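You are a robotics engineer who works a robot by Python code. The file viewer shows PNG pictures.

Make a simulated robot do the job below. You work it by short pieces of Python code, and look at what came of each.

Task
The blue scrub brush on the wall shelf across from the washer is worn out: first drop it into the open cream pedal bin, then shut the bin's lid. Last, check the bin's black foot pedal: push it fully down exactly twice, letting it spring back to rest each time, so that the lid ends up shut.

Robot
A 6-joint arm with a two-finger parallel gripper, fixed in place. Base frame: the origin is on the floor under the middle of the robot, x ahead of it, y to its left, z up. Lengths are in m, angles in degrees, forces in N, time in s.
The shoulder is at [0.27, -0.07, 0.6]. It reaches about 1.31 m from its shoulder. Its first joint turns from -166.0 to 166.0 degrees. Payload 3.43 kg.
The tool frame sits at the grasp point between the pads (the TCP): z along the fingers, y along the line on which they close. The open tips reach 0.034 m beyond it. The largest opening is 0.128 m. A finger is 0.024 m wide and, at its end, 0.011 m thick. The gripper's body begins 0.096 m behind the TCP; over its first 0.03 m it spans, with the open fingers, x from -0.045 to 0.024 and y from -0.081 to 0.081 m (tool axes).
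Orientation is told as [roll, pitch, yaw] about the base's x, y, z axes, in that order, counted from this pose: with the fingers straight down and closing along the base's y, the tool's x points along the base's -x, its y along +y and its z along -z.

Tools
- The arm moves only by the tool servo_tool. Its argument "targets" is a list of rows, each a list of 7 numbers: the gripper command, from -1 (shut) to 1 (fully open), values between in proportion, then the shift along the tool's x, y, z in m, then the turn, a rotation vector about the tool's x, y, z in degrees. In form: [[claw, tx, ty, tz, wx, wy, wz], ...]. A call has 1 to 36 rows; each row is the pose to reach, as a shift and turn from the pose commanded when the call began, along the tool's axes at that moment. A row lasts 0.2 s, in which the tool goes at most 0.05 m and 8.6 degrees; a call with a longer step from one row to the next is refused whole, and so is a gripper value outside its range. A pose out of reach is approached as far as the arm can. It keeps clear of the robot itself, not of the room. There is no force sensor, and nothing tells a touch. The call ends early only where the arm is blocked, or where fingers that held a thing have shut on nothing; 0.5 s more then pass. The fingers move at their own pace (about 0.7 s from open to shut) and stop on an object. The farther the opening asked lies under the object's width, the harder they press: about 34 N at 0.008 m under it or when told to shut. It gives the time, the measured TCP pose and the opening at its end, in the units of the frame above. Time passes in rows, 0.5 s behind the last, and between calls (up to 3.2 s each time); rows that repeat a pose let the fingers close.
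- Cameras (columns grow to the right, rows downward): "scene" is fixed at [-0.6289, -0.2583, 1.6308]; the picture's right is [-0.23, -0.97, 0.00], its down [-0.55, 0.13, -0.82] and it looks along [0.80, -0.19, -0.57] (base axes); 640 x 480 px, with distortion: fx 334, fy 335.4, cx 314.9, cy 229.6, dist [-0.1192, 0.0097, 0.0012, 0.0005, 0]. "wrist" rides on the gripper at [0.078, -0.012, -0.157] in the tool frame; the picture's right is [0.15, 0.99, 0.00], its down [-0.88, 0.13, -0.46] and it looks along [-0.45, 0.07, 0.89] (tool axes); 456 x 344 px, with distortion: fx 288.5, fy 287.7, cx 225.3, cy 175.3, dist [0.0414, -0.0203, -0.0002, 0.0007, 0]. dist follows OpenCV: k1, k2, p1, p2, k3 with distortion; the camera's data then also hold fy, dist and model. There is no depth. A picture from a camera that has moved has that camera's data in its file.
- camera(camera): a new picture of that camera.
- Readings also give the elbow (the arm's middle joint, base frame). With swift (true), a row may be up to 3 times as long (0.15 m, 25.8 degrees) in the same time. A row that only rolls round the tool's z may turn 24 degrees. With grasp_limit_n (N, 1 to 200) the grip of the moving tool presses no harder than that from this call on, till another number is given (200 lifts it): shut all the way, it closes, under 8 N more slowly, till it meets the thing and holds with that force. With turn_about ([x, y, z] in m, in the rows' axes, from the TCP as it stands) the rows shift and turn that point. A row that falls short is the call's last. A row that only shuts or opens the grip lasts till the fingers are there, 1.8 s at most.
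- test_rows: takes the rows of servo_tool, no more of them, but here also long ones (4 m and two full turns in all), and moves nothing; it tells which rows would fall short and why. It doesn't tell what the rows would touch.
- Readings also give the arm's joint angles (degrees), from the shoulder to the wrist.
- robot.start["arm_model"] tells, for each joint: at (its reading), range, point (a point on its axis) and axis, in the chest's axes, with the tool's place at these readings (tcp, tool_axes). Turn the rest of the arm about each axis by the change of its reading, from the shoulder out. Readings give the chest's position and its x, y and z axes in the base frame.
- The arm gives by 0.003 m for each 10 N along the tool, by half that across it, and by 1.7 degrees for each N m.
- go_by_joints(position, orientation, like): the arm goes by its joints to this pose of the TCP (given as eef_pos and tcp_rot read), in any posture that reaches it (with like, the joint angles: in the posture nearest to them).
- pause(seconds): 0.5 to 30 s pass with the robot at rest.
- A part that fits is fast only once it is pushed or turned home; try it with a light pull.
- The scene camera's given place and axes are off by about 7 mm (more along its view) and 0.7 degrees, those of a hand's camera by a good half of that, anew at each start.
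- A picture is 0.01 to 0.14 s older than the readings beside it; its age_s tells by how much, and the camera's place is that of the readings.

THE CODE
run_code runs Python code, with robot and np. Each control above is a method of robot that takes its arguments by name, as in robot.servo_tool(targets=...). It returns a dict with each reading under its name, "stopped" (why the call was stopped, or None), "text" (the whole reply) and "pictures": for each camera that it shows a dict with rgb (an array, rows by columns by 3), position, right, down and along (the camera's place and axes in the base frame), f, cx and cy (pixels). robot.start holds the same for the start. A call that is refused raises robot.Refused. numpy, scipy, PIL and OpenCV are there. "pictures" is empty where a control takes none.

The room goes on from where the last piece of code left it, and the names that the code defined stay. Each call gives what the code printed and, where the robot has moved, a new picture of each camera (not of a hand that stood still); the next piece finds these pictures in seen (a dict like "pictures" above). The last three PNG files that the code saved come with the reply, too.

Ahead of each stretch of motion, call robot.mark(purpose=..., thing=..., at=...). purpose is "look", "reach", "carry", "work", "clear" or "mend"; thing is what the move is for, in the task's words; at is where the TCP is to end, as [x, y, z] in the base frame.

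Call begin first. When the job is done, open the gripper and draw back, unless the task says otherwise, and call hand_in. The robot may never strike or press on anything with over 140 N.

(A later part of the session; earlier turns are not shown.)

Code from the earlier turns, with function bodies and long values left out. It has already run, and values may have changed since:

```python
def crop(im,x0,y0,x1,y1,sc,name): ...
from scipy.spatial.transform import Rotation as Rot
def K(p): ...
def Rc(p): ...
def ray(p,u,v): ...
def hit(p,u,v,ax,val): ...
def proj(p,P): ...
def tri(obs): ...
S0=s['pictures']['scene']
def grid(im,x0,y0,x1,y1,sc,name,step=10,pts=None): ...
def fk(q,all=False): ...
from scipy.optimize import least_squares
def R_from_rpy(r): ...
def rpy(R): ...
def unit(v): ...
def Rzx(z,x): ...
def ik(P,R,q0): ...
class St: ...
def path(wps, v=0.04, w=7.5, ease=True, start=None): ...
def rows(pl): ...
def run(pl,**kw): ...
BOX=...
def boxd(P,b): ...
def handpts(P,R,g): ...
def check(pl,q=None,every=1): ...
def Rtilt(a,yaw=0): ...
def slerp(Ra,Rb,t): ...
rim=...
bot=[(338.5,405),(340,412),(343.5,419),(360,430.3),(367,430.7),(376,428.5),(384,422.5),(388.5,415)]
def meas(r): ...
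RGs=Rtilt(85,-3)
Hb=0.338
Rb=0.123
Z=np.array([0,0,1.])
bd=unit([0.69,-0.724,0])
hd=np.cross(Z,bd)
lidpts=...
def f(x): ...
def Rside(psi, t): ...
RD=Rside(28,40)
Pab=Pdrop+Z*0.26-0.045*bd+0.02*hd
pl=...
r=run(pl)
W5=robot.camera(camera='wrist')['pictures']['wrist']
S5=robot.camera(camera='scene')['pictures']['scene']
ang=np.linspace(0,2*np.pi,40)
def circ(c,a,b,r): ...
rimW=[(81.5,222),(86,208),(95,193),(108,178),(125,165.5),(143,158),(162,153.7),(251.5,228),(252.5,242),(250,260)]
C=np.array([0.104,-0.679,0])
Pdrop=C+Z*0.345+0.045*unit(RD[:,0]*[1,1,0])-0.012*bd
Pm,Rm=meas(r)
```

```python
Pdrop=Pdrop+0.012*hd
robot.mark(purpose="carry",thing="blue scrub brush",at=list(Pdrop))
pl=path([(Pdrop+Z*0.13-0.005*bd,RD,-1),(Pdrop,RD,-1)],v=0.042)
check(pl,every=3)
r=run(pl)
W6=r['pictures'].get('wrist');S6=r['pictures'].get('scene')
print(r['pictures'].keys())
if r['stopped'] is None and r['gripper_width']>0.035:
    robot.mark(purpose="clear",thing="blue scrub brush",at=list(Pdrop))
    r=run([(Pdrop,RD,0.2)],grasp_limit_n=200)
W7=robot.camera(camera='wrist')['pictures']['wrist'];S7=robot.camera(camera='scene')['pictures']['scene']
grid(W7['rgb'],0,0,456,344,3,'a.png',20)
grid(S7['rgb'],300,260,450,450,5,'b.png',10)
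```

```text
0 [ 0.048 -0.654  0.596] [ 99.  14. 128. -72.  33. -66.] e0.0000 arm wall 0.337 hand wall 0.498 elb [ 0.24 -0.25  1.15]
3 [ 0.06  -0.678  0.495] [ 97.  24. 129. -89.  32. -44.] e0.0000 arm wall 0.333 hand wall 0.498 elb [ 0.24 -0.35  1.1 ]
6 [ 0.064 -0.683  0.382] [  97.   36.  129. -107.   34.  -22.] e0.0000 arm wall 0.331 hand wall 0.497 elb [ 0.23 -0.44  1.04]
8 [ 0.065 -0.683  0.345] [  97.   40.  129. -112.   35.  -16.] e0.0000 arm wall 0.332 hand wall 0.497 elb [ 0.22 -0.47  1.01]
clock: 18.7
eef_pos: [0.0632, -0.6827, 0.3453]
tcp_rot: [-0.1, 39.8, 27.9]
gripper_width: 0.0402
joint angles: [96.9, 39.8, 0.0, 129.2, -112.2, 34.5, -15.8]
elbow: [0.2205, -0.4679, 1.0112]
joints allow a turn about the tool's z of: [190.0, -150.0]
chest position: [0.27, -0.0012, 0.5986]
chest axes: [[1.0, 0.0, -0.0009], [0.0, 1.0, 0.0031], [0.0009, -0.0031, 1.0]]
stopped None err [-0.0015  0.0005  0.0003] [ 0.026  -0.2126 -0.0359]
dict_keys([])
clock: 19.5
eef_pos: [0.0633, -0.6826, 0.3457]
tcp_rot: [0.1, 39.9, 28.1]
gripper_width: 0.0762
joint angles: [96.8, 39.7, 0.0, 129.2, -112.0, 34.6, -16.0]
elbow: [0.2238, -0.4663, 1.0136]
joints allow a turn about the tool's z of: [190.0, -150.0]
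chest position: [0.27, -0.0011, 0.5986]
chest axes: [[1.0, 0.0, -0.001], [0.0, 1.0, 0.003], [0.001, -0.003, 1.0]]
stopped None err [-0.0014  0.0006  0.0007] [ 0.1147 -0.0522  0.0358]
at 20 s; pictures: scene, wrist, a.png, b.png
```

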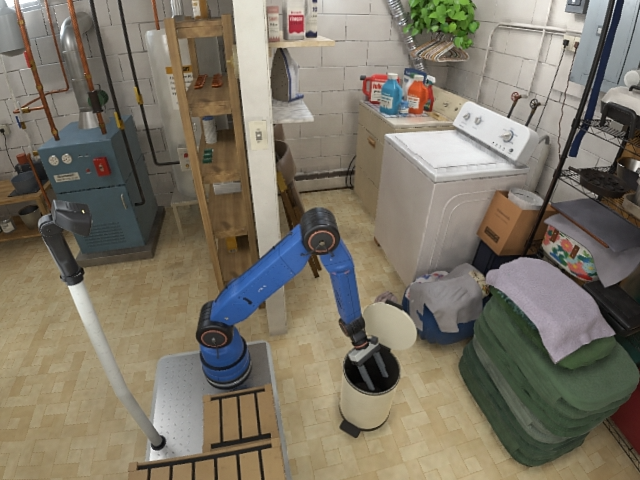

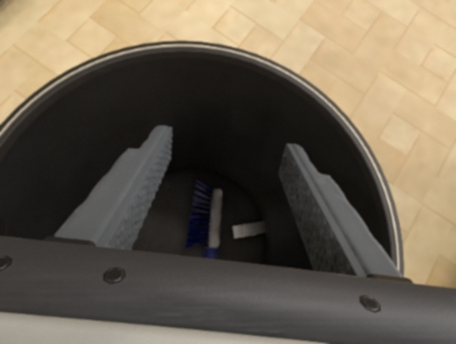

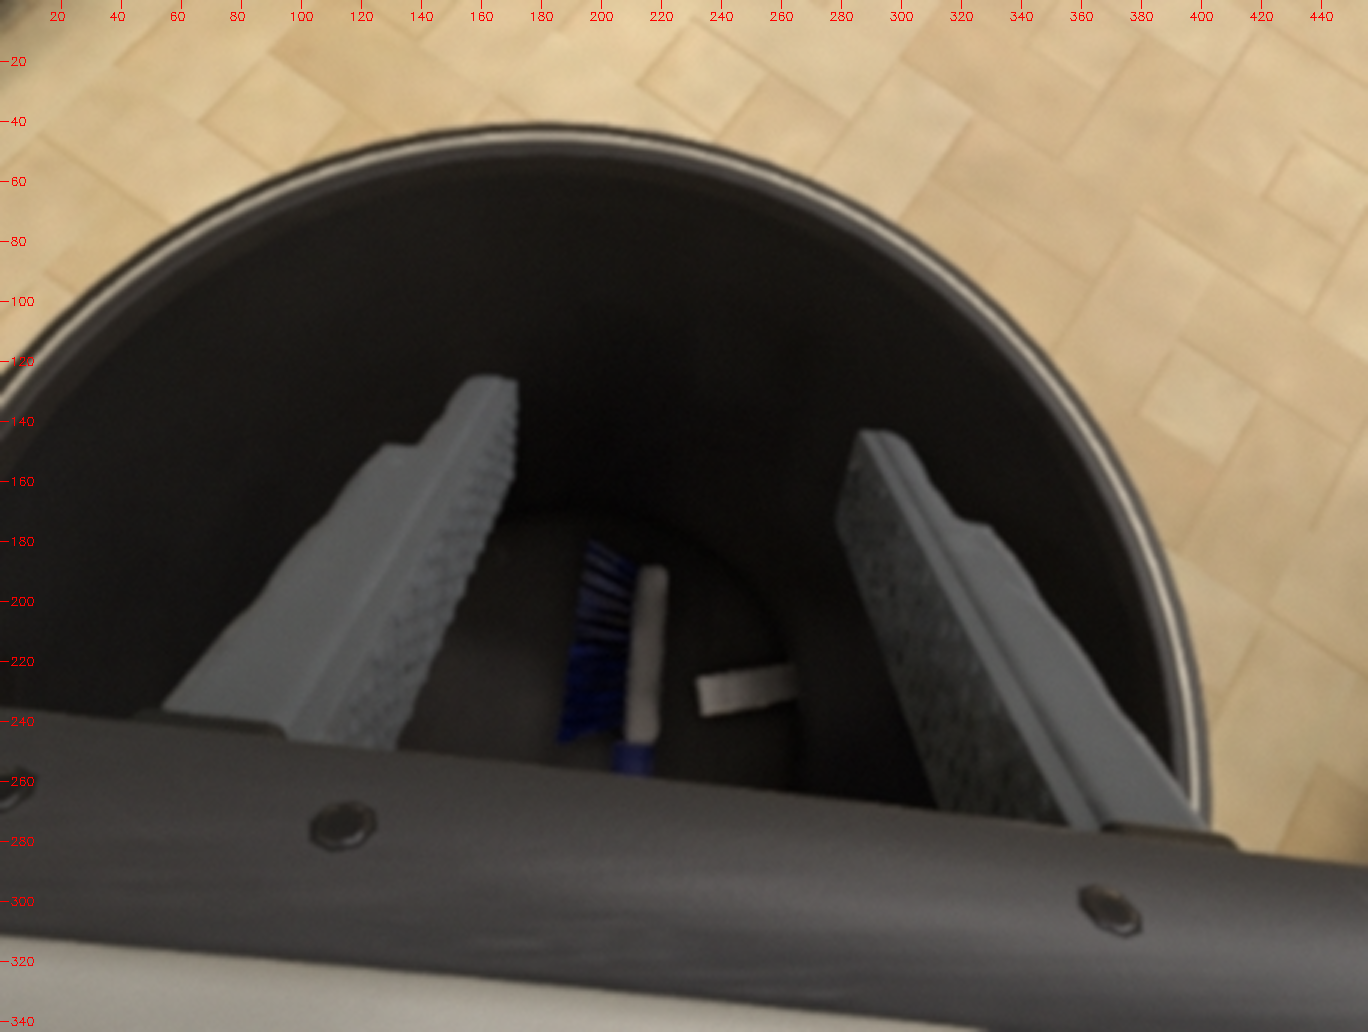

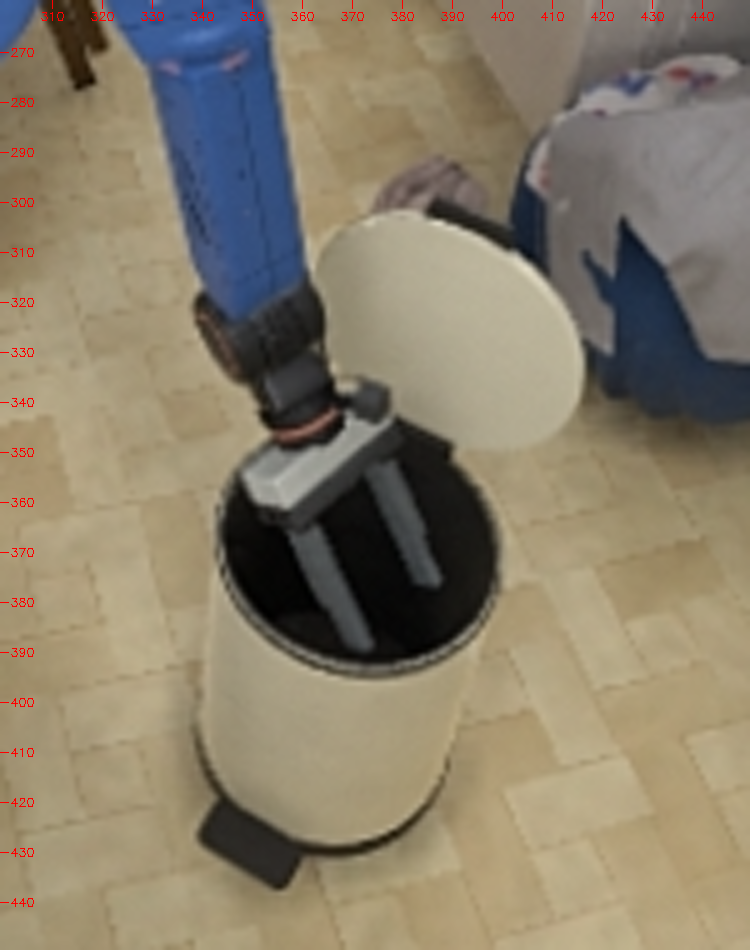

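```python
from scipy.ndimage import map_coordinates,gaussian_filter
def edgepts(p,c,Hh,R_,angs,dr=0.02):
    g=gaussian_filter(p['rgb'].astype(float).mean(2),0.6);out=[]
    for a in np.radians(angs):
        rs=np.linspace(R_+dr,R_-dr,200);P=c+Z*Hh+np.outer(rs,bd*np.cos(a)+hd*np.sin(a));uv=proj(p,P)
        if uv.min()<1 or uv[:,0].max()>454: continue
        v=map_coordinates(g,[uv[:,1],uv[:,0]],order=1);i=np.argmax(v<v[:20].mean()*0.68);out.append(uv[i])
    return np.array(out)
e7=edgepts(W7,C,0.34,0.126,np.arange(-180,-55,6))
def f(x): return [np.linalg.norm(hit(p,u,v,2,x[2])[:2]-x[:2])-x[3] for p,L in((W5,rimW),(W7,e7)) for u,v in L]
rr=least_squares(f,[.105,-.68,.34,.125]);print(rr.x,rr.fun.round(4))
C=np.array([*rr.x[:2],0]);Hb,Rb=rr.x[2:]
a,b=hit(W7,232.5,231.7,2,0.03),hit(W7,265,226.3,2,0.03);print(a,b,unit(b-a),unit((b-C)*[1,1,0]),bd)
# correct the scene camera by a small turn, using the rim and base circles and fingertips
def corr(p,w):
    q=dict(p);M=Rot.from_rotvec(w[:3],degrees=True).as_matrix()
    for k in('right','down','along'): q[k]=M@p[k]
    q['position']=p['position']+w[3:6]
    return q
def f(w):
    p=corr(S0,w)
    o=[(np.linalg.norm(hit(p,u,v,2,Hb)[:2]-C[:2])-Rb)/.003 for u,v in rim]+[(np.linalg.norm(hit(p,u,v,2,0.002)[:2]-C[:2])-Rb-w[6])/.003 for u,v in bot]
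    o+=list((proj(p,[0.6386,-0.2768,0])[0]-[268.5,335.5])/2)+list((proj(p,[0.7191,-0.5897,1.240])[0]-[318.5,114])/1)
    return o+list(w[:3]/0.7)+list(w[3:6]/0.01)+[w[6]/.002]
rc=least_squares(f,np.zeros(7),x_scale=[1,1,1,.01,.01,.01,.01]);print(rc.x,rc.fun.round(1));WC=rc.x;S0c=corr(S0,WC)
for n,(u,v,z) in dict(h1=(376.5,342.5,Hb+.012),h2=(390,348.5,Hb+.012),p1=(339,426.5,.03),p2=(356,437.5,.03),p3=(360,430,.03),p4=(344,419.5,.03)).items():
    E=hit(S0c,u,v,2,z)-C;print(n,E+C,E@bd,E@hd)
lidW=[(2,132),(20,140),(40,158),(55,179),(66,201),(72,222)]
def f(x):
    th=np.radians(x[0]);b_=Rot.from_euler('z',x[3],degrees=True).apply(bd);h_=np.cross(Z,b_);Hh=C+b_*x[1]+Z*(Hb+x[4]);u_=-b_*np.cos(th)+Z*np.sin(th);n=np.cross(u_,h_);c=Hh+u_*x[1]
    out=[]
    for p,L in((S0c,lidpts),(W5,lidW)):
      for u,v in L:
        o,d=ray(p,u,v);X=o+d*((c-o)@n)/(d@n);out.append(np.linalg.norm(X-c)-x[2])
    return out
rl=least_squares(f,[100,0.128,0.123,0,0.008]);print(rl.x,rl.fun)
```

```text
[ 0.106  -0.6778  0.3506  0.1234] [-0.0001  0.0008  0.0004  0.0007  0.0008  0.0002  0.001  -0.0016 -0.0008 -0.0005  0.0008  0.0006  0.0007  0.0006  0.0004  0.0004  0.0003  0.0001
 -0.     -0.0002 -0.0001 -0.0001 -0.0001 -0.0003 -0.0003 -0.0004 -0.0005 -0.0006 -0.0005 -0.0009 -0.0008]
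[ 0.0626 -0.6307  0.03  ] [ 0.0238 -0.5903  0.03  ] [-0.6924  0.7215  0.    ] [-0.6849  0.7286  0.    ] [ 0.6899 -0.7239  0.    ]
[ 0.1365  0.4556  0.2307  0.0084 -0.0006  0.0067 -0.0005] [-0.5 -1.  -1.3 -0.5 -0.4 -1.2 -0.9  0.   0.5  0.2  0.1 -0.1  0.8 -0.1 -0.4 -0.3 -0.6 -0.6 -0.2  1.   0.4  0.5  0.1  1.   0.2  0.7  0.3  0.8 -0.1
  0.7 -0.2]
h1 [ 0.214  -0.7415  0.3626] 0.12065625786968708 0.03423277891518026
h2 [ 0.1688 -0.7886  0.3626] 0.12353248560597377 -0.030991122095463747
p1 [ 0.0279 -0.5259  0.03  ] -0.16385135436908488 0.048257674034785064
p2 [-0.0399 -0.5871  0.03  ] -0.16632728286760895 -0.04305188342854166
p3 [-0.0116 -0.6158  0.03  ] -0.12599827129312088 -0.042436201969368696
p4 [ 0.0544 -0.5582  0.03  ] -0.12219075404554101 0.04511033273748354
[96.3955  0.1228  0.1247 -0.3426  0.0126] [ 0.0007  0.0009 -0.0003 -0.0006  0.0003  0.0009 -0.0009 -0.0008  0.0008  0.0004 -0.0005 -0.0008 -0.001   0.001   0.0002 -0.0007  0.0003  0.    ]
at 20 s; pictures: none, as the robot has not moved
```

```python
HG=C+bd*0.123+Z*0.36
def lidfr(th):
    th=np.radians(th);u=-bd*np.cos(th)+Z*np.sin(th);n=bd*np.sin(th)+Z*np.cos(th);return u,n
def fingers(P,R,g):
    w=(g+1)/2*0.064
    return [P+np.array([[x,sy*(w+t),z] for x in np.linspace(-.012,.012,3) for z in np.linspace(-.09,.034,40) for t in (0,0.011 if z>0.0 else 0.018)])@R.T for sy in(-1,1)]
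def body(P,R):
    L=[[x,y,z] for x in(-.045,0,.024) for y in np.linspace(-.1,.1,9) for z in(-.096,-.13,-.17)]+[[x,y-.012,z] for x in(.06,.105) for y in(-.025,.025) for z in(-.14,-.19)]
    return P+np.array(L)@R.T
def dlid(X,th,T=0.016):
    u,n=lidfr(th);E=X-HG;rr=np.hypot(E@u-0.123,E@hd)-0.125;nn=np.abs(E@n-T/2)-T/2
    return (np.hypot(np.maximum(rr,0),np.maximum(nn,0))+np.minimum(np.maximum(rr,nn),0)).min()
def dbin(X,solid=False):
    E=X-C;r_=np.hypot(E[:,0],E[:,1]);rr=(r_-Rb) if solid else np.abs(r_-Rb+.005)-.005;zz=E[:,2]-(Hb+0.02*solid)
    return (np.hypot(np.maximum(rr,0),np.maximum(zz,0))+np.minimum(np.maximum(rr,zz),0)).min()
RA=Rside(38,62)
u_,n_=lidfr(15)
dE=(-hd*np.cos(np.radians(25))+u_*np.sin(np.radians(25)))*np.cos(np.radians(30))-n_*np.sin(np.radians(30))
RE=Rzx(dE,np.cross(-n_,dE))
print(RE,rpy(RE))
gL=-0.1
def lidpose(th,f,h=0.083,uu=0.172,n0=0.008):
    u,n=lidfr(th);R=slerp(RA,RE,f);return (HG+u*uu+n*n0+hd*h-R[:,2]*0.034,R,gL)
pre=lidpose(96.4,0,h=0.145,uu=0.19)
plA=path([(C+Z*0.45+0.05*hd+0.0*bd,slerp(RD,RA,.35),0.1),(C+Z*0.54+0.165*hd+0.06*bd,slerp(RD,RA,.8),0),pre],v=0.042)
q=check(plA)
for p in plA:
    X=np.vstack(fingers(*p)+[body(*p[:2])]);print('%.3f %.3f'%(dlid(X,96.4),dbin(X)),end=' | ')
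print()
arc=[lidpose(th,(96.4-th)/(96.4-15)) for th in np.linspace(96.4,15,10)]
q=check(arc,q)
for p,th0 in zip(arc,np.linspace(96.4,15,10)):
    X=np.vstack(fingers(*p));fr=[th for th in np.arange(th0-12,th0+12,0.5) if dlid(X,th)>0]
    print('%.0f'%th0,np.array(fr).round(1)[[0,-1]],len(fr),'bin %.3f body %.3f'%(dbin(X),dlid(body(*p[:2]),th0)))
for t in (12,18,25):
  for side in (0,8,15):
    R=Rot.from_rotvec(bd*np.radians(side)).as_matrix()@Rside(-46.4,-t);P=C-bd*0.15+Z*0.02-R[:,2]*0.034
    print(t,side,R[:,2]@hd,ik(P,R,[125,60,0,120,50,20,-130]),dbin(body(P,R),True))
```

```text
[[-0.298   0.3142 -0.9014]
 [ 0.9253  0.3271 -0.1919]
 [ 0.2346 -0.8912 -0.3882]] [-66.4607  13.5663 -72.1467]
0 [ 0.072 -0.678  0.358] [  96.   39.  130. -112.   36.  -16.] e0.0000 arm wall 0.329 hand wall 0.487 elb [ 0.23 -0.46  1.02]
1 [ 0.088 -0.669  0.383] [  94.   36.  132. -111.   37.  -16.] e0.0000 arm wall 0.323 hand wall 0.465 elb [ 0.25 -0.44  1.04]
2 [ 0.11  -0.657  0.413] [  91.   33.  135. -109.   39.  -17.] e0.0000 arm wall 0.313 hand wall 0.436 elb [ 0.26 -0.42  1.06]
3 [ 0.134 -0.647  0.442] [  88.   29.  137. -106.   42.  -18.] e0.0000 arm wall 0.296 hand wall 0.405 elb [ 0.28 -0.39  1.08]
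4 [ 0.161 -0.636  0.468] [  84.   27.  139. -103.   44.  -19.] e0.0000 arm wall 0.272 hand wall 0.373 elb [ 0.3  -0.37  1.09]
5 [ 0.19  -0.625  0.492] [  79.   24.  140. -100.   47.  -20.] e0.0000 arm wall 0.244 hand wall 0.339 elb [ 0.32 -0.34  1.1 ]
6 [ 0.22  -0.615  0.514] [ 75.  22. 141. -96.  50. -21.] e0.0000 arm wall 0.212 hand wall 0.304 elb [ 0.34 -0.32  1.11]
7 [ 0.253 -0.608  0.533] [ 70.  21. 141. -93.  54. -22.] e0.0000 arm wall 0.176 hand wall 0.270 elb [ 0.35 -0.3   1.12]
8 [ 0.288 -0.614  0.549] [ 65.  21. 139. -89.  57. -24.] e0.0000 arm wall 0.143 hand wall 0.242 elb [ 0.37 -0.29  1.12]
9 [ 0.316 -0.639  0.558] [ 63.  22. 135. -87.  59. -26.] e0.0000 arm wall 0.127 hand wall 0.234 elb [ 0.39 -0.3   1.11]
10 [ 0.332 -0.659  0.562] [ 62.  23. 132. -86.  60. -28.] e0.0000 arm wall 0.120 hand wall 0.233 elb [ 0.39 -0.31  1.11]
11 [ 0.34  -0.669  0.564] [ 62.  24. 131. -86.  61. -29.] e0.0000 arm wall 0.118 hand wall 0.232 elb [ 0.4  -0.31  1.1 ]
0.022 0.024 | 0.022 0.038 | 0.022 0.059 | 0.020 0.077 | 0.023 0.095 | 0.043 0.113 | 0.054 0.133 | 0.048 0.155 | 0.034 0.174 | 0.031 0.188 | 0.034 0.195 | 0.038 0.199 | 
0 [ 0.293 -0.711  0.546] [ 69.  27. 129. -92.  58. -28.] e0.0000 arm wall 0.167 hand wall 0.294 elb [ 0.38 -0.35  1.09]
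1 [ 0.276 -0.692  0.547] [ 69.  27. 131. -93.  61. -17.] e0.0000 arm wall 0.170 hand wall 0.292 elb [ 0.38 -0.35  1.09]
2 [ 0.258 -0.673  0.544] [ 69.  27. 133. -93.  63.  -5.] e0.0000 arm wall 0.173 hand wall 0.289 elb [ 0.38 -0.35  1.09]
3 [ 0.241 -0.655  0.537] [ 70.  28. 135. -92.  65.   6.] e0.0000 arm wall 0.177 hand wall 0.288 elb [ 0.38 -0.36  1.08]
4 [ 0.225 -0.638  0.526] [ 71.  29. 136. -92.  67.  17.] e0.0000 arm wall 0.183 hand wall 0.289 elb [ 0.38 -0.37  1.08]
5 [ 0.21  -0.623  0.511] [ 71.  31. 137. -91.  68.  29.] e0.0000 arm wall 0.189 hand wall 0.292 elb [ 0.38 -0.39  1.07]
6 [ 0.196 -0.61   0.493] [ 72.  33. 137. -90.  69.  40.] e0.0000 arm wall 0.195 hand wall 0.296 elb [ 0.38 -0.4   1.06]
7 [ 0.185 -0.599  0.473] [ 73.  35. 137. -88.  69.  51.] e0.0000 arm wall 0.202 hand wall 0.303 elb [ 0.38 -0.42  1.04]
8 [ 0.175 -0.59   0.45 ] [ 74.  38. 137. -87.  68.  61.] e0.0000 arm wall 0.208 hand wall 0.312 elb [ 0.38 -0.44  1.02]
9 [ 0.168 -0.584  0.425] [ 75.  40. 136. -85.  67.  71.] e0.0000 arm wall 0.214 hand wall 0.314 elb [ 0.37 -0.46  1.01]
96 [ 90.9 101.9] 23 bin 0.170 body 0.101
87 [82.4 92.9] 22 bin 0.166 body 0.100
78 [74.3 83.3] 19 bin 0.159 body 0.100
69 [66.3 74.3] 17 bin 0.148 body 0.099
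60 [58.2 64.7] 14 bin 0.133 body 0.097
51 [50.2 55.7] 12 bin 0.116 body 0.093
42 [41.1 46.6] 12 bin 0.096 body 0.089
33 [33.1 37.6] 10 bin 0.073 body 0.083
24 [25.  28.5] 8 bin 0.050 body 0.076
15 [17. 20.] 7 bin 0.027 body 0.068
12 0 -8.191312314769568e-05 (array([ 124.1598,   66.1256,    0.    ,  115.5777,   94.1876,   11.842 , -172.    ]), np.float64(0.0191812325749859)) 0.009595941134914049
12 8 0.13605071884050765 (array([ 124.9274,   66.8048,    0.    ,  113.2521,   68.4726,   14.3654, -146.1613]), np.float64(3.701708713229085e-16)) 0.00971036234089473
12 15 0.2530841059900849 (array([ 125.5405,   67.8923,    0.    ,  108.7074,   43.5332,   21.4441, -120.6435]), np.float64(4.775881600640428e-16)) 0.010056080155624175
18 0 -0.00012174662721177459 (array([ 127.0502,   66.8419,    0.    ,  115.0319,   91.2906,   17.6786, -172.    ]), np.float64(0.024873409936035217)) 0.023958728117626366
18 8 0.13224092276366872 (array([ 127.6865,   67.536 ,    0.    ,  113.5076,   78.4009,   19.4058, -158.5903]), np.float64(7.983119035674452e-14)) 0.024055751290560368
18 15 0.24603394117455413 (array([ 128.1456,   68.5418,    0.    ,  109.0846,   55.202 ,   24.5421, -134.133 ]), np.float64(3.5342286015090486e-16)) 0.024393158649712365
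25 0 -0.00016650329561684307 (array([ 130.3201,   68.0828,    0.    ,  113.9585,   88.0394,   24.4958, -172.    ]), np.float64(0.03120234991359331)) 0.04074058448048162
25 8 0.12596878224915553 (array([ 130.8429,   68.7928,    0.    ,  113.3681,   83.3233,   25.8346, -166.4799]), np.float64(1.8130953618504168e-12)) 0.04083029977565278
25 15 0.23440888617640587 (array([ 131.1257,   69.6907,    0.    ,  109.1541,   64.3635,   29.3813, -145.4707]), np.float64(3.727038211556454e-16)) 0.04111666901870997
at 20 s; pictures: none, as the robot has not moved
```

```python
gL=0.2
pre=lidpose(96.4,0,h=0.145,uu=0.19)
plA=path([(C+Z*0.45+0.055*hd-0.012*bd,slerp(RD,RA,.35),gL),(C+Z*0.54+0.17*hd+0.05*bd,slerp(RD,RA,.8),gL),pre],v=0.042)
cl=[]
for p in plA:
    X=np.vstack(fingers(*p)+[body(*p[:2])]);cl.append([dlid(X,96.4),dbin(X)])
print(np.min(cl,0))
if np.min(cl)>0.018:
    robot.mark(purpose="reach",thing="bin's lid",at=list(lidpose(96.4,0)[0]))
    r=run(plA)
    W8=robot.camera(camera='wrist')['pictures']['wrist'];S8=robot.camera(camera='scene')['pictures']['scene']
    u_,n_=lidfr(96.4)
    grid(W8['rgb'],0,0,456,344,3,'a.png',20,np.r_[proj(W8,circ(HG+u_*.123,u_,hd,.125)),proj(W8,circ(C+Z*Hb,bd,hd,Rb))])
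    grid(S8['rgb'],300,240,450,450,4,'b.png',10)
```

```text
[0.0243 0.0224]
clock: 22.3
eef_pos: [0.3389, -0.6674, 0.5647]
tcp_rot: [0.3, 61.8, 38.0]
gripper_width: 0.0762
joint angles: [62.1, 23.5, 0.0, 130.8, -85.5, 60.5, -29.4]
elbow: [0.3966, -0.3064, 1.1076]
joints allow a turn about the tool's z of: [200.0, -140.0]
chest position: [0.2702, -0.0011, 0.5982]
chest axes: [[1.0, 0.0003, -0.0014], [-0.0003, 1.0, 0.0024], [0.0014, -0.0024, 1.0]]
stopped None err [-0.0007  0.002   0.0008] [ 0.2345 -0.0706 -0.2646]
at 22 s; pictures: scene, wrist, a.png, b.png
```

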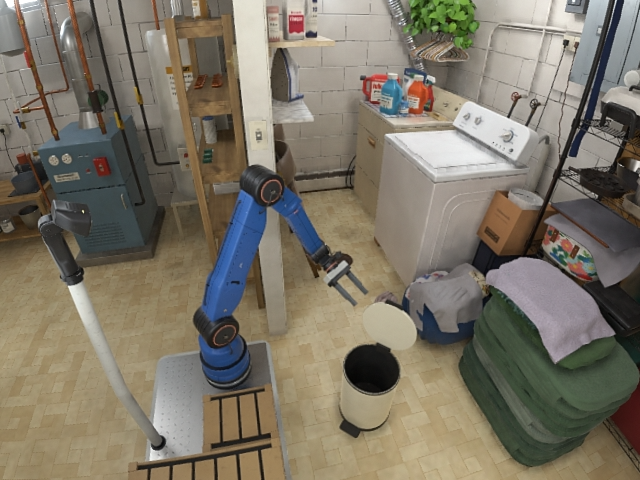

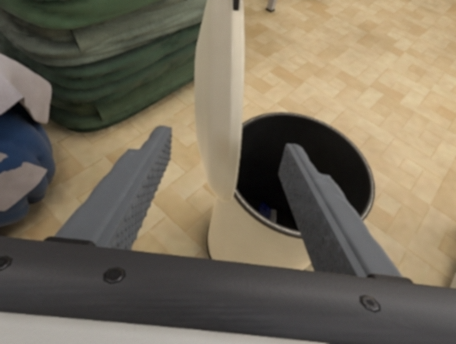

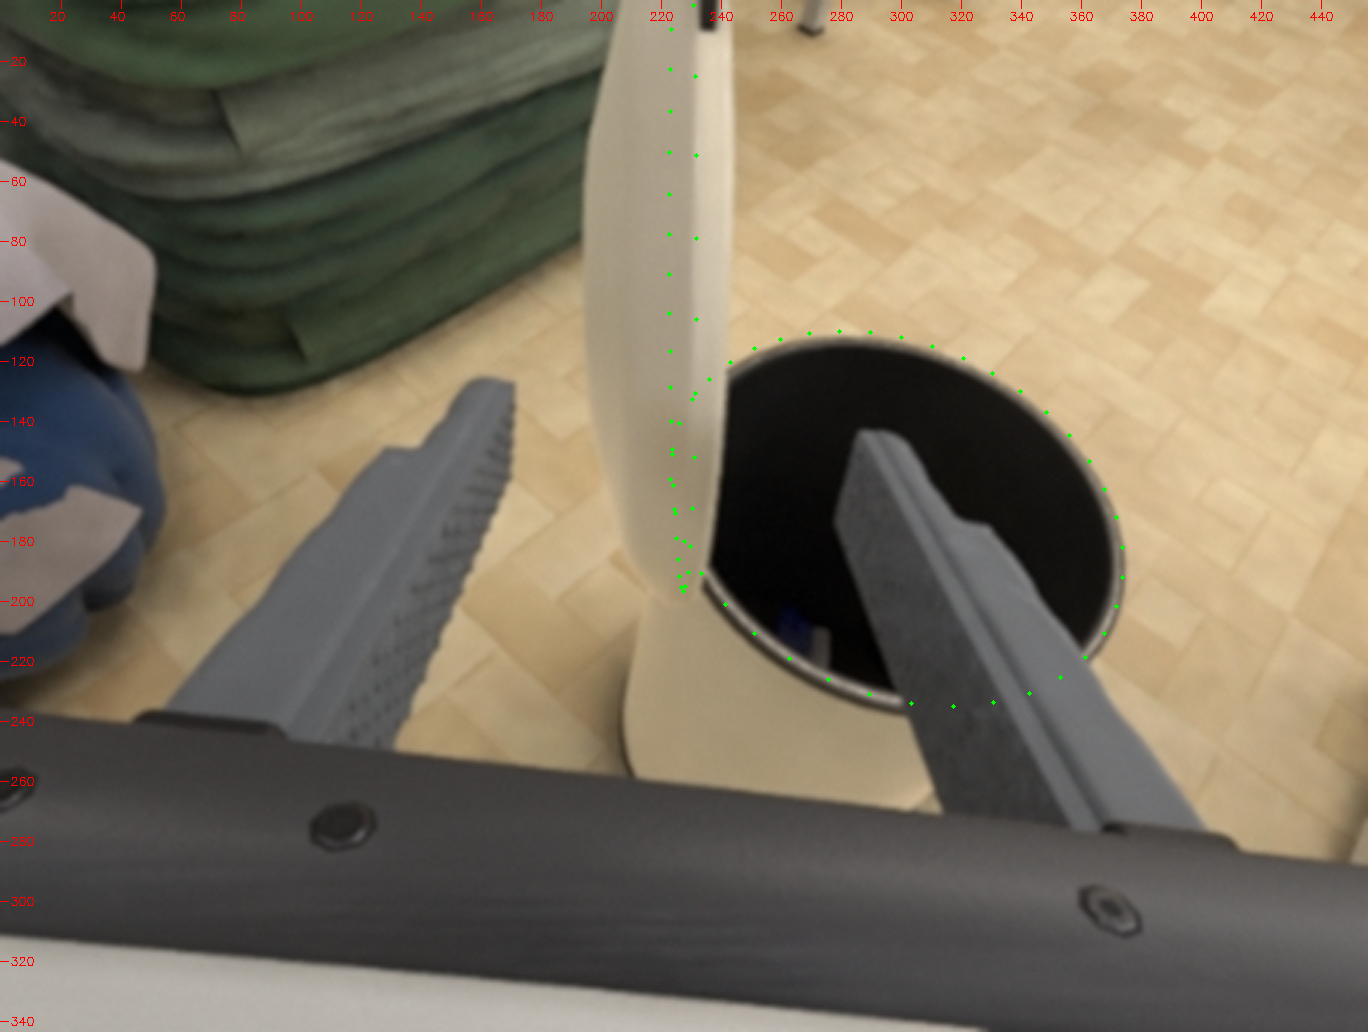

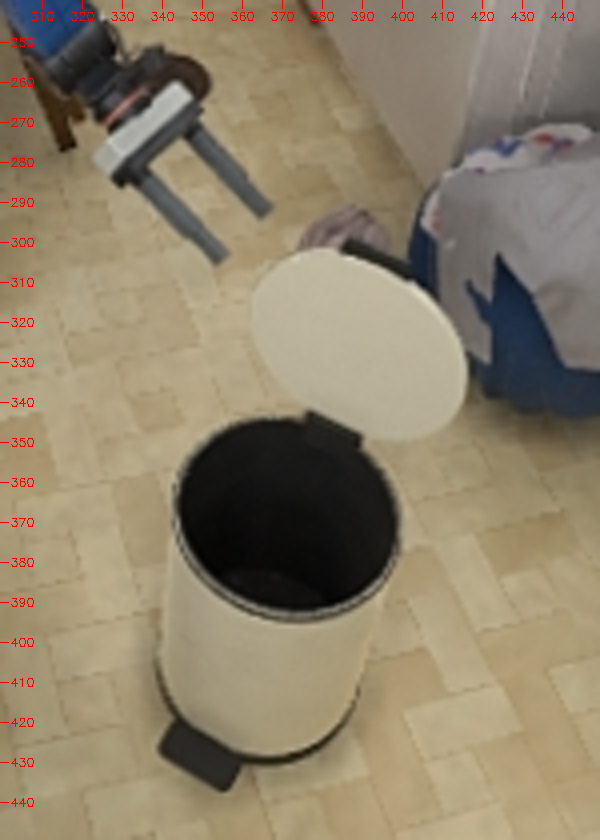

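```python
def dlid(X,th):
    u,n=lidfr(th);E=X-HG;r_=np.hypot(E@u-0.123,E@hd);rr=r_-0.125
    top=0.002+0.034*np.sqrt(np.maximum(0,1-(r_/0.125)**2))
    nn=np.maximum(-0.010-E@n,E@n-top)
    return (np.hypot(np.maximum(rr,0),np.maximum(nn,0))+np.minimum(np.maximum(rr,nn),0)).min()
fa=lambda th:min(1,(96.4-th)/(96.4-20))
for th0 in np.linspace(96.4,18,8):
    p=lidpose(th0,fa(th0))
    X=np.vstack(fingers(*p));fr=[th for th in np.arange(th0-12,th0+12,0.5) if dlid(X,th)>0]
    print('%.0f'%th0,np.array(fr).round(1)[[0,-1]],len(fr),'bin %.3f'%(dbin(X)))
pl=path([lidpose(96.4,0,h=0.095,uu=0.176)]+[lidpose(th,fa(th)) for th in (90,80,70,60)],v=0.017,w=6)
print(len(pl))
robot.mark(purpose="work",thing="bin's lid",at=list(lidpose(18,1)[0]))
r=run(pl)
W9=robot.camera(camera='wrist')['pictures']['wrist'];S9=robot.camera(camera='scene')['pictures']['scene']
u_,n_=lidfr(60)
grid(W9['rgb'],0,0,456,344,2,'a.png',20,np.r_[proj(W9,circ(HG+u_*.123-n_*.01,u_,hd,.125)),proj(W9,circ(C+Z*Hb,bd,hd,Rb))])
grid(S9['rgb'],300,240,450,450,4,'b.png',10)
```

```text
96 [ 90.9 102.9] 25 bin 0.170
85 [80.7 90.7] 21 bin 0.162
74 [71. 79.] 17 bin 0.150
63 [60.8 67.3] 14 bin 0.132
52 [50.1 55.6] 12 bin 0.109
40 [40.4 44.4] 9 bin 0.083
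29 [30.2 33.2] 7 bin 0.054
18 [20. 22.] 5 bin 0.025
13
clock: 25.4
eef_pos: [0.2238, -0.6375, 0.5262]
tcp_rot: [-56.2, 49.0, -36.9]
gripper_width: 0.0763
joint angles: [70.7, 28.9, 0.0, 135.6, -90.7, 67.5, 19.3]
elbow: [0.376, -0.369, 1.0774]
joints allow a turn about the tool's z of: [150.0, -190.0]
chest position: [0.2702, -0.0014, 0.5982]
chest axes: [[1.0, 0.0, -0.0013], [0.0, 1.0, 0.0026], [0.0013, -0.0026, 1.0]]
stopped None err [-0.0009  0.0007  0.0008] [ 0.0282  0.0987 -0.1679]
at 25 s; pictures: scene, wrist, a.png, b.png
```

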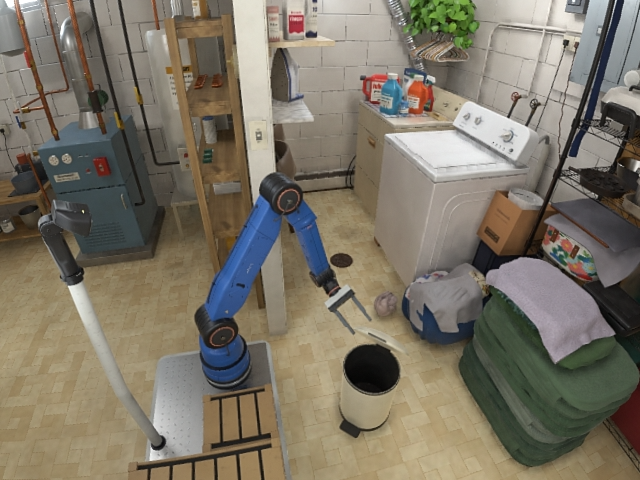

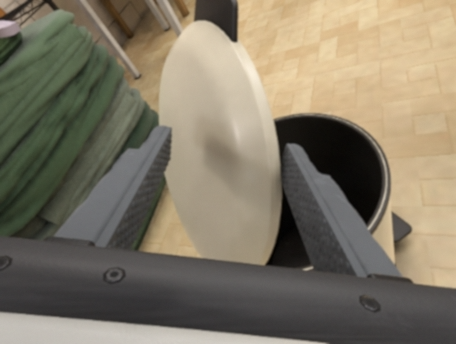

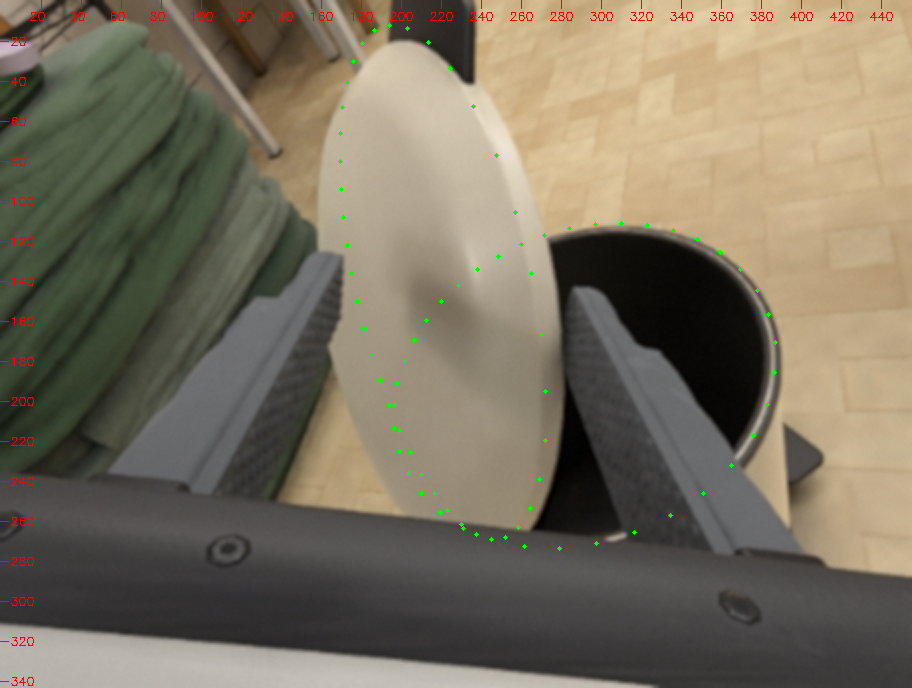

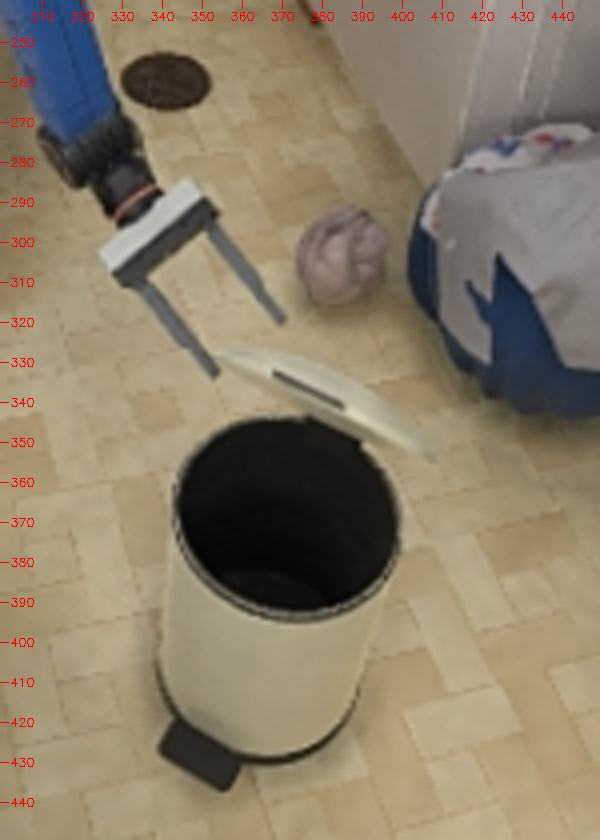

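```python
pe=lidpose(15,1,h=0.087)
out=(pe[0]+0.035*hd-0.04*bd-0.004*Z,RE,gL)
plB=path([lidpose(th,fa(th),h=0.085) for th in (50,40,30,22)]+[pe,out],v=0.019,w=6.5)
q=check(plB,every=3)
for p in plB:
    X=np.vstack(fingers(*p));fr=np.array([th for th in np.arange(0,65,0.5) if dlid(fingers(*p)[1],th)<=0])
    print('rest',fr.max() if len(fr) else None,'bin %.3f closedlid %.3f'%(dbin(X),dlid(X,0)))
def Rped(t,side): return Rot.from_rotvec(bd*np.radians(side)).as_matrix()@Rside(-46.4,-t)
RP=Rped(20,15)
plC=path([(C-0.175*bd+0.10*hd+0.385*Z,slerp(RE,Rped(8,8),0.55),-0.2),(C-0.195*bd+0.03*hd+0.30*Z,Rped(8,8),-0.8),(C-0.165*bd+0.10*Z-RP[:,2]*0.034,RP,-1)],v=0.042,w=7.5,start=plB[-1])
check(plC,q)
print([round(dbin(np.vstack(fingers(*p)+[body(*p[:2])]),True),3) for p in plC])
print([round(dbin(np.array([p[0]-p[1][:,2]*d for d in(.18,.22,.26)]),True)-.05,3) for p in plC])
print(tri([(S0c,355.5,437),(W9,411,228)]))
```

```text
0 [ 0.221 -0.634  0.522] [ 71.  30. 136. -91.  68.  22.] e0.0000 arm wall 0.183 hand wall 0.287 elb [ 0.38 -0.38  1.07]
3 [ 0.199 -0.61   0.495] [ 72.  33. 137. -88.  69.  42.] e0.0000 arm wall 0.193 hand wall 0.294 elb [ 0.38 -0.4   1.06]
6 [ 0.18  -0.592  0.458] [ 74.  37. 136. -85.  68.  61.] e0.0000 arm wall 0.206 hand wall 0.308 elb [ 0.38 -0.43  1.03]
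9 [ 0.17  -0.565  0.423] [ 74.  40. 138. -86.  67.  74.] e0.0000 arm wall 0.209 hand wall 0.306 elb [ 0.38 -0.46  1.01]
12 [ 0.169 -0.528  0.421] [ 73.  40. 142. -86.  67.  78.] e0.0000 arm wall 0.200 hand wall 0.297 elb [ 0.39 -0.46  1.01]
rest 55.5 bin 0.122 closedlid 0.094
rest 51.5 bin 0.113 closedlid 0.085
rest 46.5 bin 0.101 closedlid 0.073
rest 41.5 bin 0.089 closedlid 0.060
rest 37.0 bin 0.075 closedlid 0.047
rest 32.0 bin 0.062 closedlid 0.033
rest 28.0 bin 0.049 closedlid 0.019
rest 22.5 bin 0.034 closedlid 0.004
rest 15.5 bin 0.017 closedlid -0.013
rest 9.0 bin 0.012 closedlid -0.002
rest None bin 0.020 closedlid 0.014
rest None bin 0.030 closedlid 0.023
rest None bin 0.035 closedlid 0.029
0 [ 0.161 -0.523  0.421] [ 75.  39. 144. -88.  64.  78.] e0.0000 arm wall 0.211 hand wall 0.301 elb [ 0.37 -0.45  1.02]
1 [ 0.145 -0.512  0.42 ] [ 78.  36. 146. -93.  59.  77.] e0.0000 arm wall 0.235 hand wall 0.311 elb [ 0.35 -0.43  1.04]
2 [ 0.125 -0.501  0.415] [ 83.  33. 147. -97.  52.  72.] e0.0108 arm wall 0.269 hand wall 0.329 elb [ 0.31 -0.41  1.06]
3 [ 0.106 -0.492  0.409] [  89.   30.  147. -100.   44.   67.] e0.0194 arm wall 0.305 hand wall 0.351 elb [ 0.28 -0.4   1.07]
4 [ 0.088 -0.486  0.401] [  96.   28.  147. -104.   35.   62.] e0.0207 arm wall 0.328 hand wall 0.376 elb [ 0.24 -0.38  1.08]
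5 [ 0.071 -0.483  0.392] [ 102.   27.  147. -109.   27.   60.] e0.0146 arm wall 0.345 hand wall 0.404 elb [ 0.21 -0.36  1.09]
6 [ 0.054 -0.482  0.383] [ 109.   26.  147. -117.   19.   61.] e0.0015 arm wall 0.356 hand wall 0.435 elb [ 0.18 -0.35  1.09]
7 [ 0.04  -0.485  0.372] [ 114.   27.  144. -110.   11.   47.] e0.0000 arm wall 0.362 hand wall 0.466 elb [ 0.15 -0.35  1.09]
8 [ 0.026 -0.491  0.359] [118.  29. 140. -56.   5. -12.] e0.0000 arm wall 0.364 hand wall 0.498 elb [ 0.12 -0.35  1.08]
9 [ 0.013 -0.498  0.344] [121.  32. 136.   4.  10. -77.] e0.0000 arm wall 0.364 hand wall 0.531 elb [ 0.09 -0.36  1.06]
10 [ 0.001 -0.507  0.323] [124.  36. 131.  19.  17. -95.] e0.0000 arm wall 0.364 hand wall 0.559 elb [ 0.06 -0.38  1.04]
11 [-0.009 -0.519  0.289] [ 127.   41.  127.   29.   22. -108.] e0.0000 arm wall 0.364 hand wall 0.584 elb [ 0.02 -0.4   1.  ]
12 [-0.015 -0.529  0.25 ] [ 129.   46.  123.   38.   24. -118.] e0.0000 arm wall 0.364 hand wall 0.599 elb [-0.01 -0.42  0.96]
13 [-0.019 -0.539  0.211] [ 130.   51.  120.   43.   26. -124.] e0.0000 arm wall 0.364 hand wall 0.611 elb [-0.03 -0.44  0.92]
14 [-0.021 -0.547  0.171] [ 130.   56.  117.   48.   27. -129.] e0.0000 arm wall 0.364 hand wall 0.619 elb [-0.05 -0.45  0.88]
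15 [-0.022 -0.553  0.144] [ 130.   59.  115.   51.   27. -131.] e0.0000 arm wall 0.364 hand wall 0.623 elb [-0.06 -0.46  0.85]
16 [-0.022 -0.556  0.131] [ 130.   61.  114.   52.   28. -132.] e0.0000 arm wall 0.364 hand wall 0.625 elb [-0.07 -0.47  0.84]
[np.float64(0.033), np.float64(0.041), np.float64(0.051), np.float64(0.048), np.float64(0.048), np.float64(0.051), np.float64(0.057), np.float64(0.061), np.float64(0.061), np.float64(0.062), np.float64(0.059), np.float64(0.045), np.float64(0.045), np.float64(0.043), np.float64(0.037), np.float64(0.033), np.float64(0.03)]
[np.float64(0.157), np.float64(0.159), np.float64(0.161), np.float64(0.161), np.float64(0.16), np.float64(0.158), np.float64(0.154), np.float64(0.148), np.float64(0.138), np.float64(0.125), np.float64(0.109), np.float64(0.087), np.float64(0.071), np.float64(0.065), np.float64(0.069), np.float64(0.07), np.float64(0.07)]
(array([-0.0148, -0.5561, -0.0056]), [array([-8.1, -0. ]), array([-20.5,  -5.9])])
at 25 s; pictures: none, as the robot has not moved
```

```python
t=robot.test_rows(targets=rows(plB))['text'];print(t)
if 'every row is in reach' in t:
    robot.mark(purpose="work",thing="bin's lid",at=list(out[0]))
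    r=run(plB)
    W10=robot.camera(camera='wrist')['pictures']['wrist'];S10=robot.camera(camera='scene')['pictures']['scene']
    u_,n_=lidfr(0)
    grid(W10['rgb'],0,0,456,344,2,'a.png',20,np.r_[proj(W10,circ(C+Z*Hb,bd,hd,Rb))])
    grid(S10['rgb'],300,280,450,450,5,'b.png',10)
```

```text
every row is in reach
clock: 28.5
eef_pos: [0.1682, -0.5257, 0.4228]
tcp_rot: [-66.4, 13.4, -72.3]
gripper_width: 0.0762
joint angles: [73.1, 39.5, 0.0, 142.5, -86.0, 66.9, 77.7]
elbow: [0.3845, -0.4526, 1.0137]
joints allow a turn about the tool's z of: [90.0, -250.0]
chest position: [0.2702, -0.0014, 0.5983]
chest axes: [[1.0, 0.0, -0.0013], [0.0, 1.0, 0.0027], [0.0013, -0.0027, 1.0]]
stopped None err [-0.0008  0.0027  0.0014] [-0.1403 -0.1069 -0.1675]
at 29 s; pictures: scene, wrist, a.png, b.png
```

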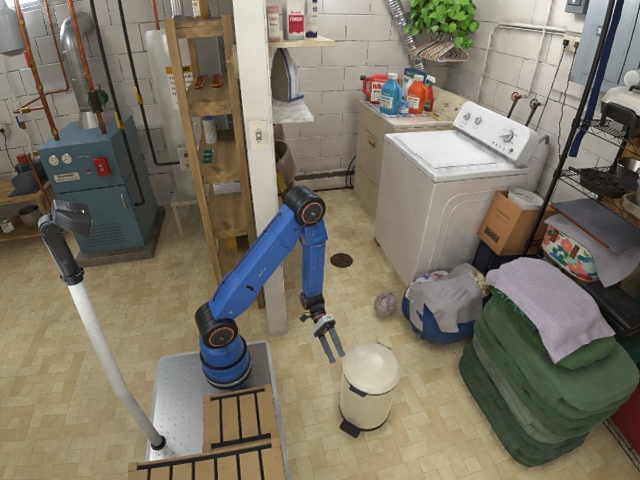

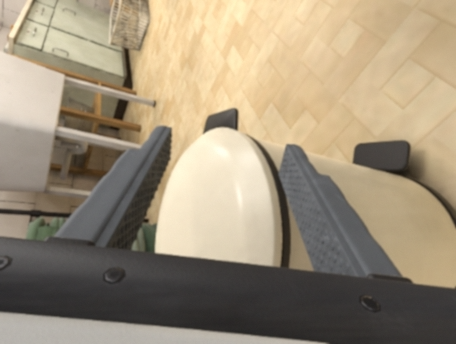

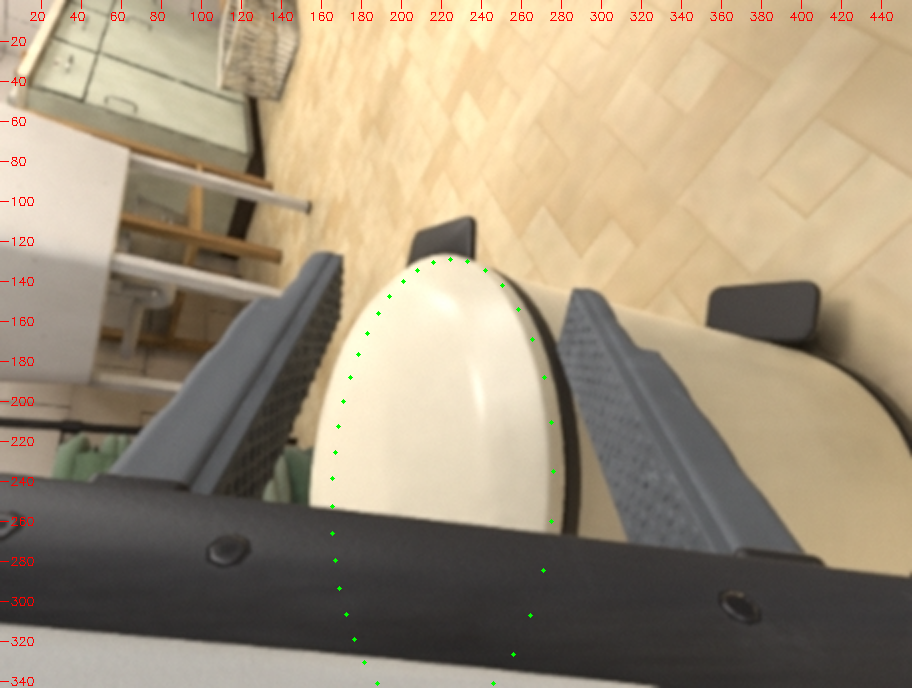

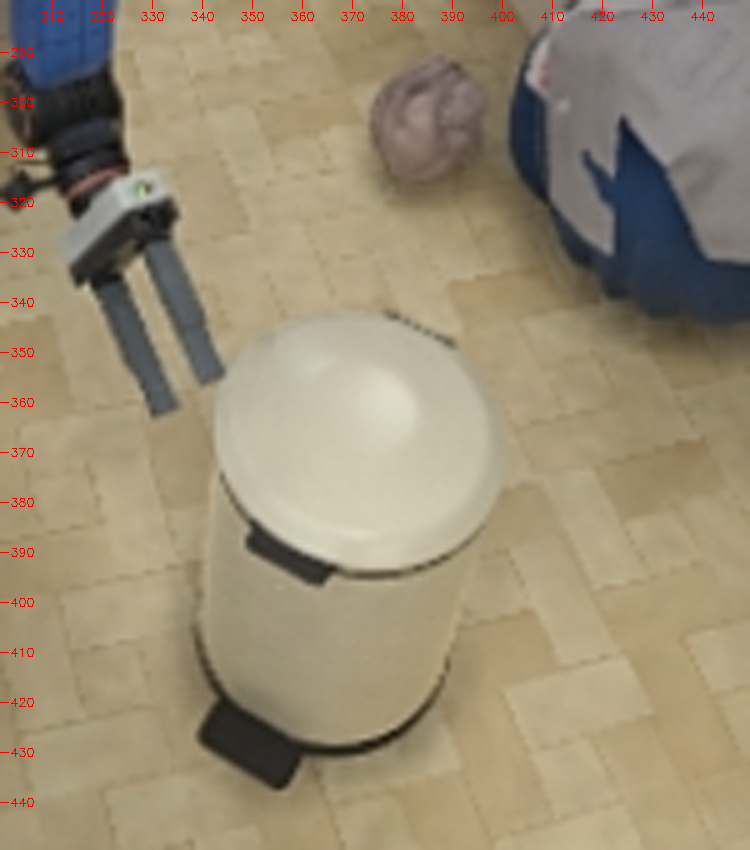

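```python
grid(W10['rgb'],340,125,456,215,8,'a.png',5)
def bhz(X): E=np.array(X)-C;return np.array([E@bd,E@hd,E[2]])
for n,o in dict(nf=[(S0c,339,426.5),(W10,408,141),(W9,412,228)],nf2=[(W10,408,141),(W9,412,228)],ff=[(S0c,356,437.5),(W10,354.5,142.5)],nb=[(S0c,344,419.5),(W10,406,171)],tabn=[(corr(S10,WC),348.5,388.5),(W10,236,107.5)],tabf=[(corr(S10,WC),364,396.7),(W10,206,116)]).items():
    X,e=tri(o);print(n,bhz(X),e)
def B(b,h,z): return C+b*bd+h*hd+z*Z
RP=Rped(22,15)
plC=path([(B(-0.115,0.075,0.46),slerp(RE,Rped(0,8),0.62),-0.2),(B(-0.19,0.02,0.41),Rped(3,8),-0.7),(B(-0.205,0.0,0.30),Rped(12,11),-1),(B(-0.17,0,0.10)-RP[:,2]*0.034,RP,-1)],v=0.042,w=7.5)
check(plC)
TAB=np.array([B(b,h,0.35) for b in(-.15,-.125) for h in np.linspace(-.035,.035,5)])
from scipy.spatial.distance import cdist
for p in plC:
    X=np.vstack(fingers(*p)+[body(*p[:2])]);Wp=np.array([p[0]-p[1][:,2]*d for d in(.18,.22,.26)])
    print('%.3f %.3f %.3f %.3f'%(dbin(X),dlid(X,0),cdist(X,TAB).min(),cdist(Wp,TAB).min()-.05))
```

```text
nf [-0.1705  0.0473  0.0428] [array([-0.4,  0.1]), array([-1.7, -0.1]), array([-0.3,  0.8])]
nf2 [-0.173   0.0456  0.0368] [array([-0.6, -0.8]), array([-0.1,  0.8])]
ff [-0.1724 -0.044   0.0428] [array([-0.2,  0.1]), array([-0.5,  0.4])]
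nb [-0.1234  0.0456  0.0308] [array([-0.2,  0.1]), array([-0.6,  0.4])]
tabn [-0.1414  0.036   0.3559] [array([-0.3,  0.2]), array([-1. ,  1.2])]
tabf [-0.1407 -0.0333  0.3568] [array([-0.4,  0.4]), array([-1.1,  1.4])]
0 [ 0.166 -0.531  0.428] [ 74.  38. 143. -87.  64.  75.] e0.0000 arm wall 0.209 hand wall 0.300 elb [ 0.38 -0.44  1.02]
1 [ 0.158 -0.534  0.438] [ 77.  33. 143. -88.  59.  69.] e0.0000 arm wall 0.228 hand wall 0.307 elb [ 0.35 -0.41  1.05]
2 [ 0.146 -0.538  0.448] [ 81.  29. 143. -88.  51.  61.] e0.0000 arm wall 0.255 hand wall 0.320 elb [ 0.32 -0.38  1.08]
3 [ 0.133 -0.54   0.454] [ 86.  25. 143. -86.  44.  51.] e0.0000 arm wall 0.285 hand wall 0.339 elb [ 0.29 -0.35  1.1 ]
4 [ 0.118 -0.542  0.458] [ 91.  22. 142. -82.  36.  40.] e0.0000 arm wall 0.313 hand wall 0.361 elb [ 0.27 -0.33  1.11]
5 [ 0.101 -0.543  0.46 ] [ 96.  20. 140. -73.  29.  25.] e0.0000 arm wall 0.330 hand wall 0.389 elb [ 0.24 -0.31  1.12]
6 [ 0.083 -0.543  0.46 ] [102.  19. 138. -57.  24.   4.] e0.0000 arm wall 0.344 hand wall 0.420 elb [ 0.22 -0.3   1.12]
7 [ 0.064 -0.541  0.457] [107.  20. 135. -37.  22. -22.] e0.0000 arm wall 0.355 hand wall 0.455 elb [ 0.2  -0.3   1.12]
8 [ 0.042 -0.537  0.449] [113.  21. 132. -17.  24. -47.] e0.0000 arm wall 0.361 hand wall 0.493 elb [ 0.17 -0.3   1.12]
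9 [ 0.019 -0.531  0.437] [118.  24. 129.  -4.  28. -66.] e0.0000 arm wall 0.364 hand wall 0.535 elb [ 0.14 -0.31  1.1 ]
10 [-0.006 -0.527  0.416] [123.  28. 126.   6.  33. -82.] e0.0000 arm wall 0.364 hand wall 0.571 elb [ 0.1  -0.33  1.08]
11 [-0.023 -0.527  0.379] [126.  33. 125.  15.  32. -93.] e0.0000 arm wall 0.364 hand wall 0.597 elb [ 0.06 -0.35  1.06]
12 [-0.032 -0.528  0.338] [ 128.   37.  124.   22.   30. -102.] e0.0000 arm wall 0.364 hand wall 0.610 elb [ 0.03 -0.37  1.03]
13 [-0.035 -0.53   0.296] [ 130.   42.  123.   29.   28. -110.] e0.0000 arm wall 0.364 hand wall 0.618 elb [ 0.   -0.39  1.  ]
14 [-0.035 -0.533  0.254] [ 131.   47.  121.   37.   28. -118.] e0.0000 arm wall 0.364 hand wall 0.623 elb [-0.02 -0.41  0.96]
15 [-0.034 -0.538  0.213] [ 131.   52.  119.   44.   28. -125.] e0.0000 arm wall 0.364 hand wall 0.628 elb [-0.04 -0.43  0.92]
16 [-0.031 -0.544  0.171] [ 132.   56.  117.   49.   28. -131.] e0.0000 arm wall 0.364 hand wall 0.630 elb [-0.06 -0.45  0.88]
17 [-0.028 -0.549  0.144] [ 132.   60.  115.   53.   29. -134.] e0.0000 arm wall 0.364 hand wall 0.630 elb [-0.07 -0.46  0.85]
18 [-0.026 -0.551  0.13 ] [ 132.   61.  114.   54.   29. -136.] e0.0000 arm wall 0.364 hand wall 0.630 elb [-0.08 -0.46  0.84]
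0.036 0.030 0.115 0.276
0.041 0.032 0.114 0.276
0.048 0.037 0.111 0.273
0.054 0.043 0.107 0.268
0.059 0.048 0.102 0.262
0.063 0.052 0.095 0.255
0.067 0.056 0.087 0.248
0.069 0.058 0.078 0.240
0.068 0.057 0.068 0.230
0.061 0.051 0.053 0.217
0.058 0.052 0.039 0.198
0.059 0.058 0.033 0.167
0.063 0.068 0.043 0.133
0.063 0.068 0.053 0.101
0.059 0.059 0.035 0.074
0.053 0.065 0.040 0.057
0.045 0.076 0.051 0.055
0.039 0.084 0.058 0.062
0.035 0.087 0.061 0.067
at 29 s; pictures: a.png
```

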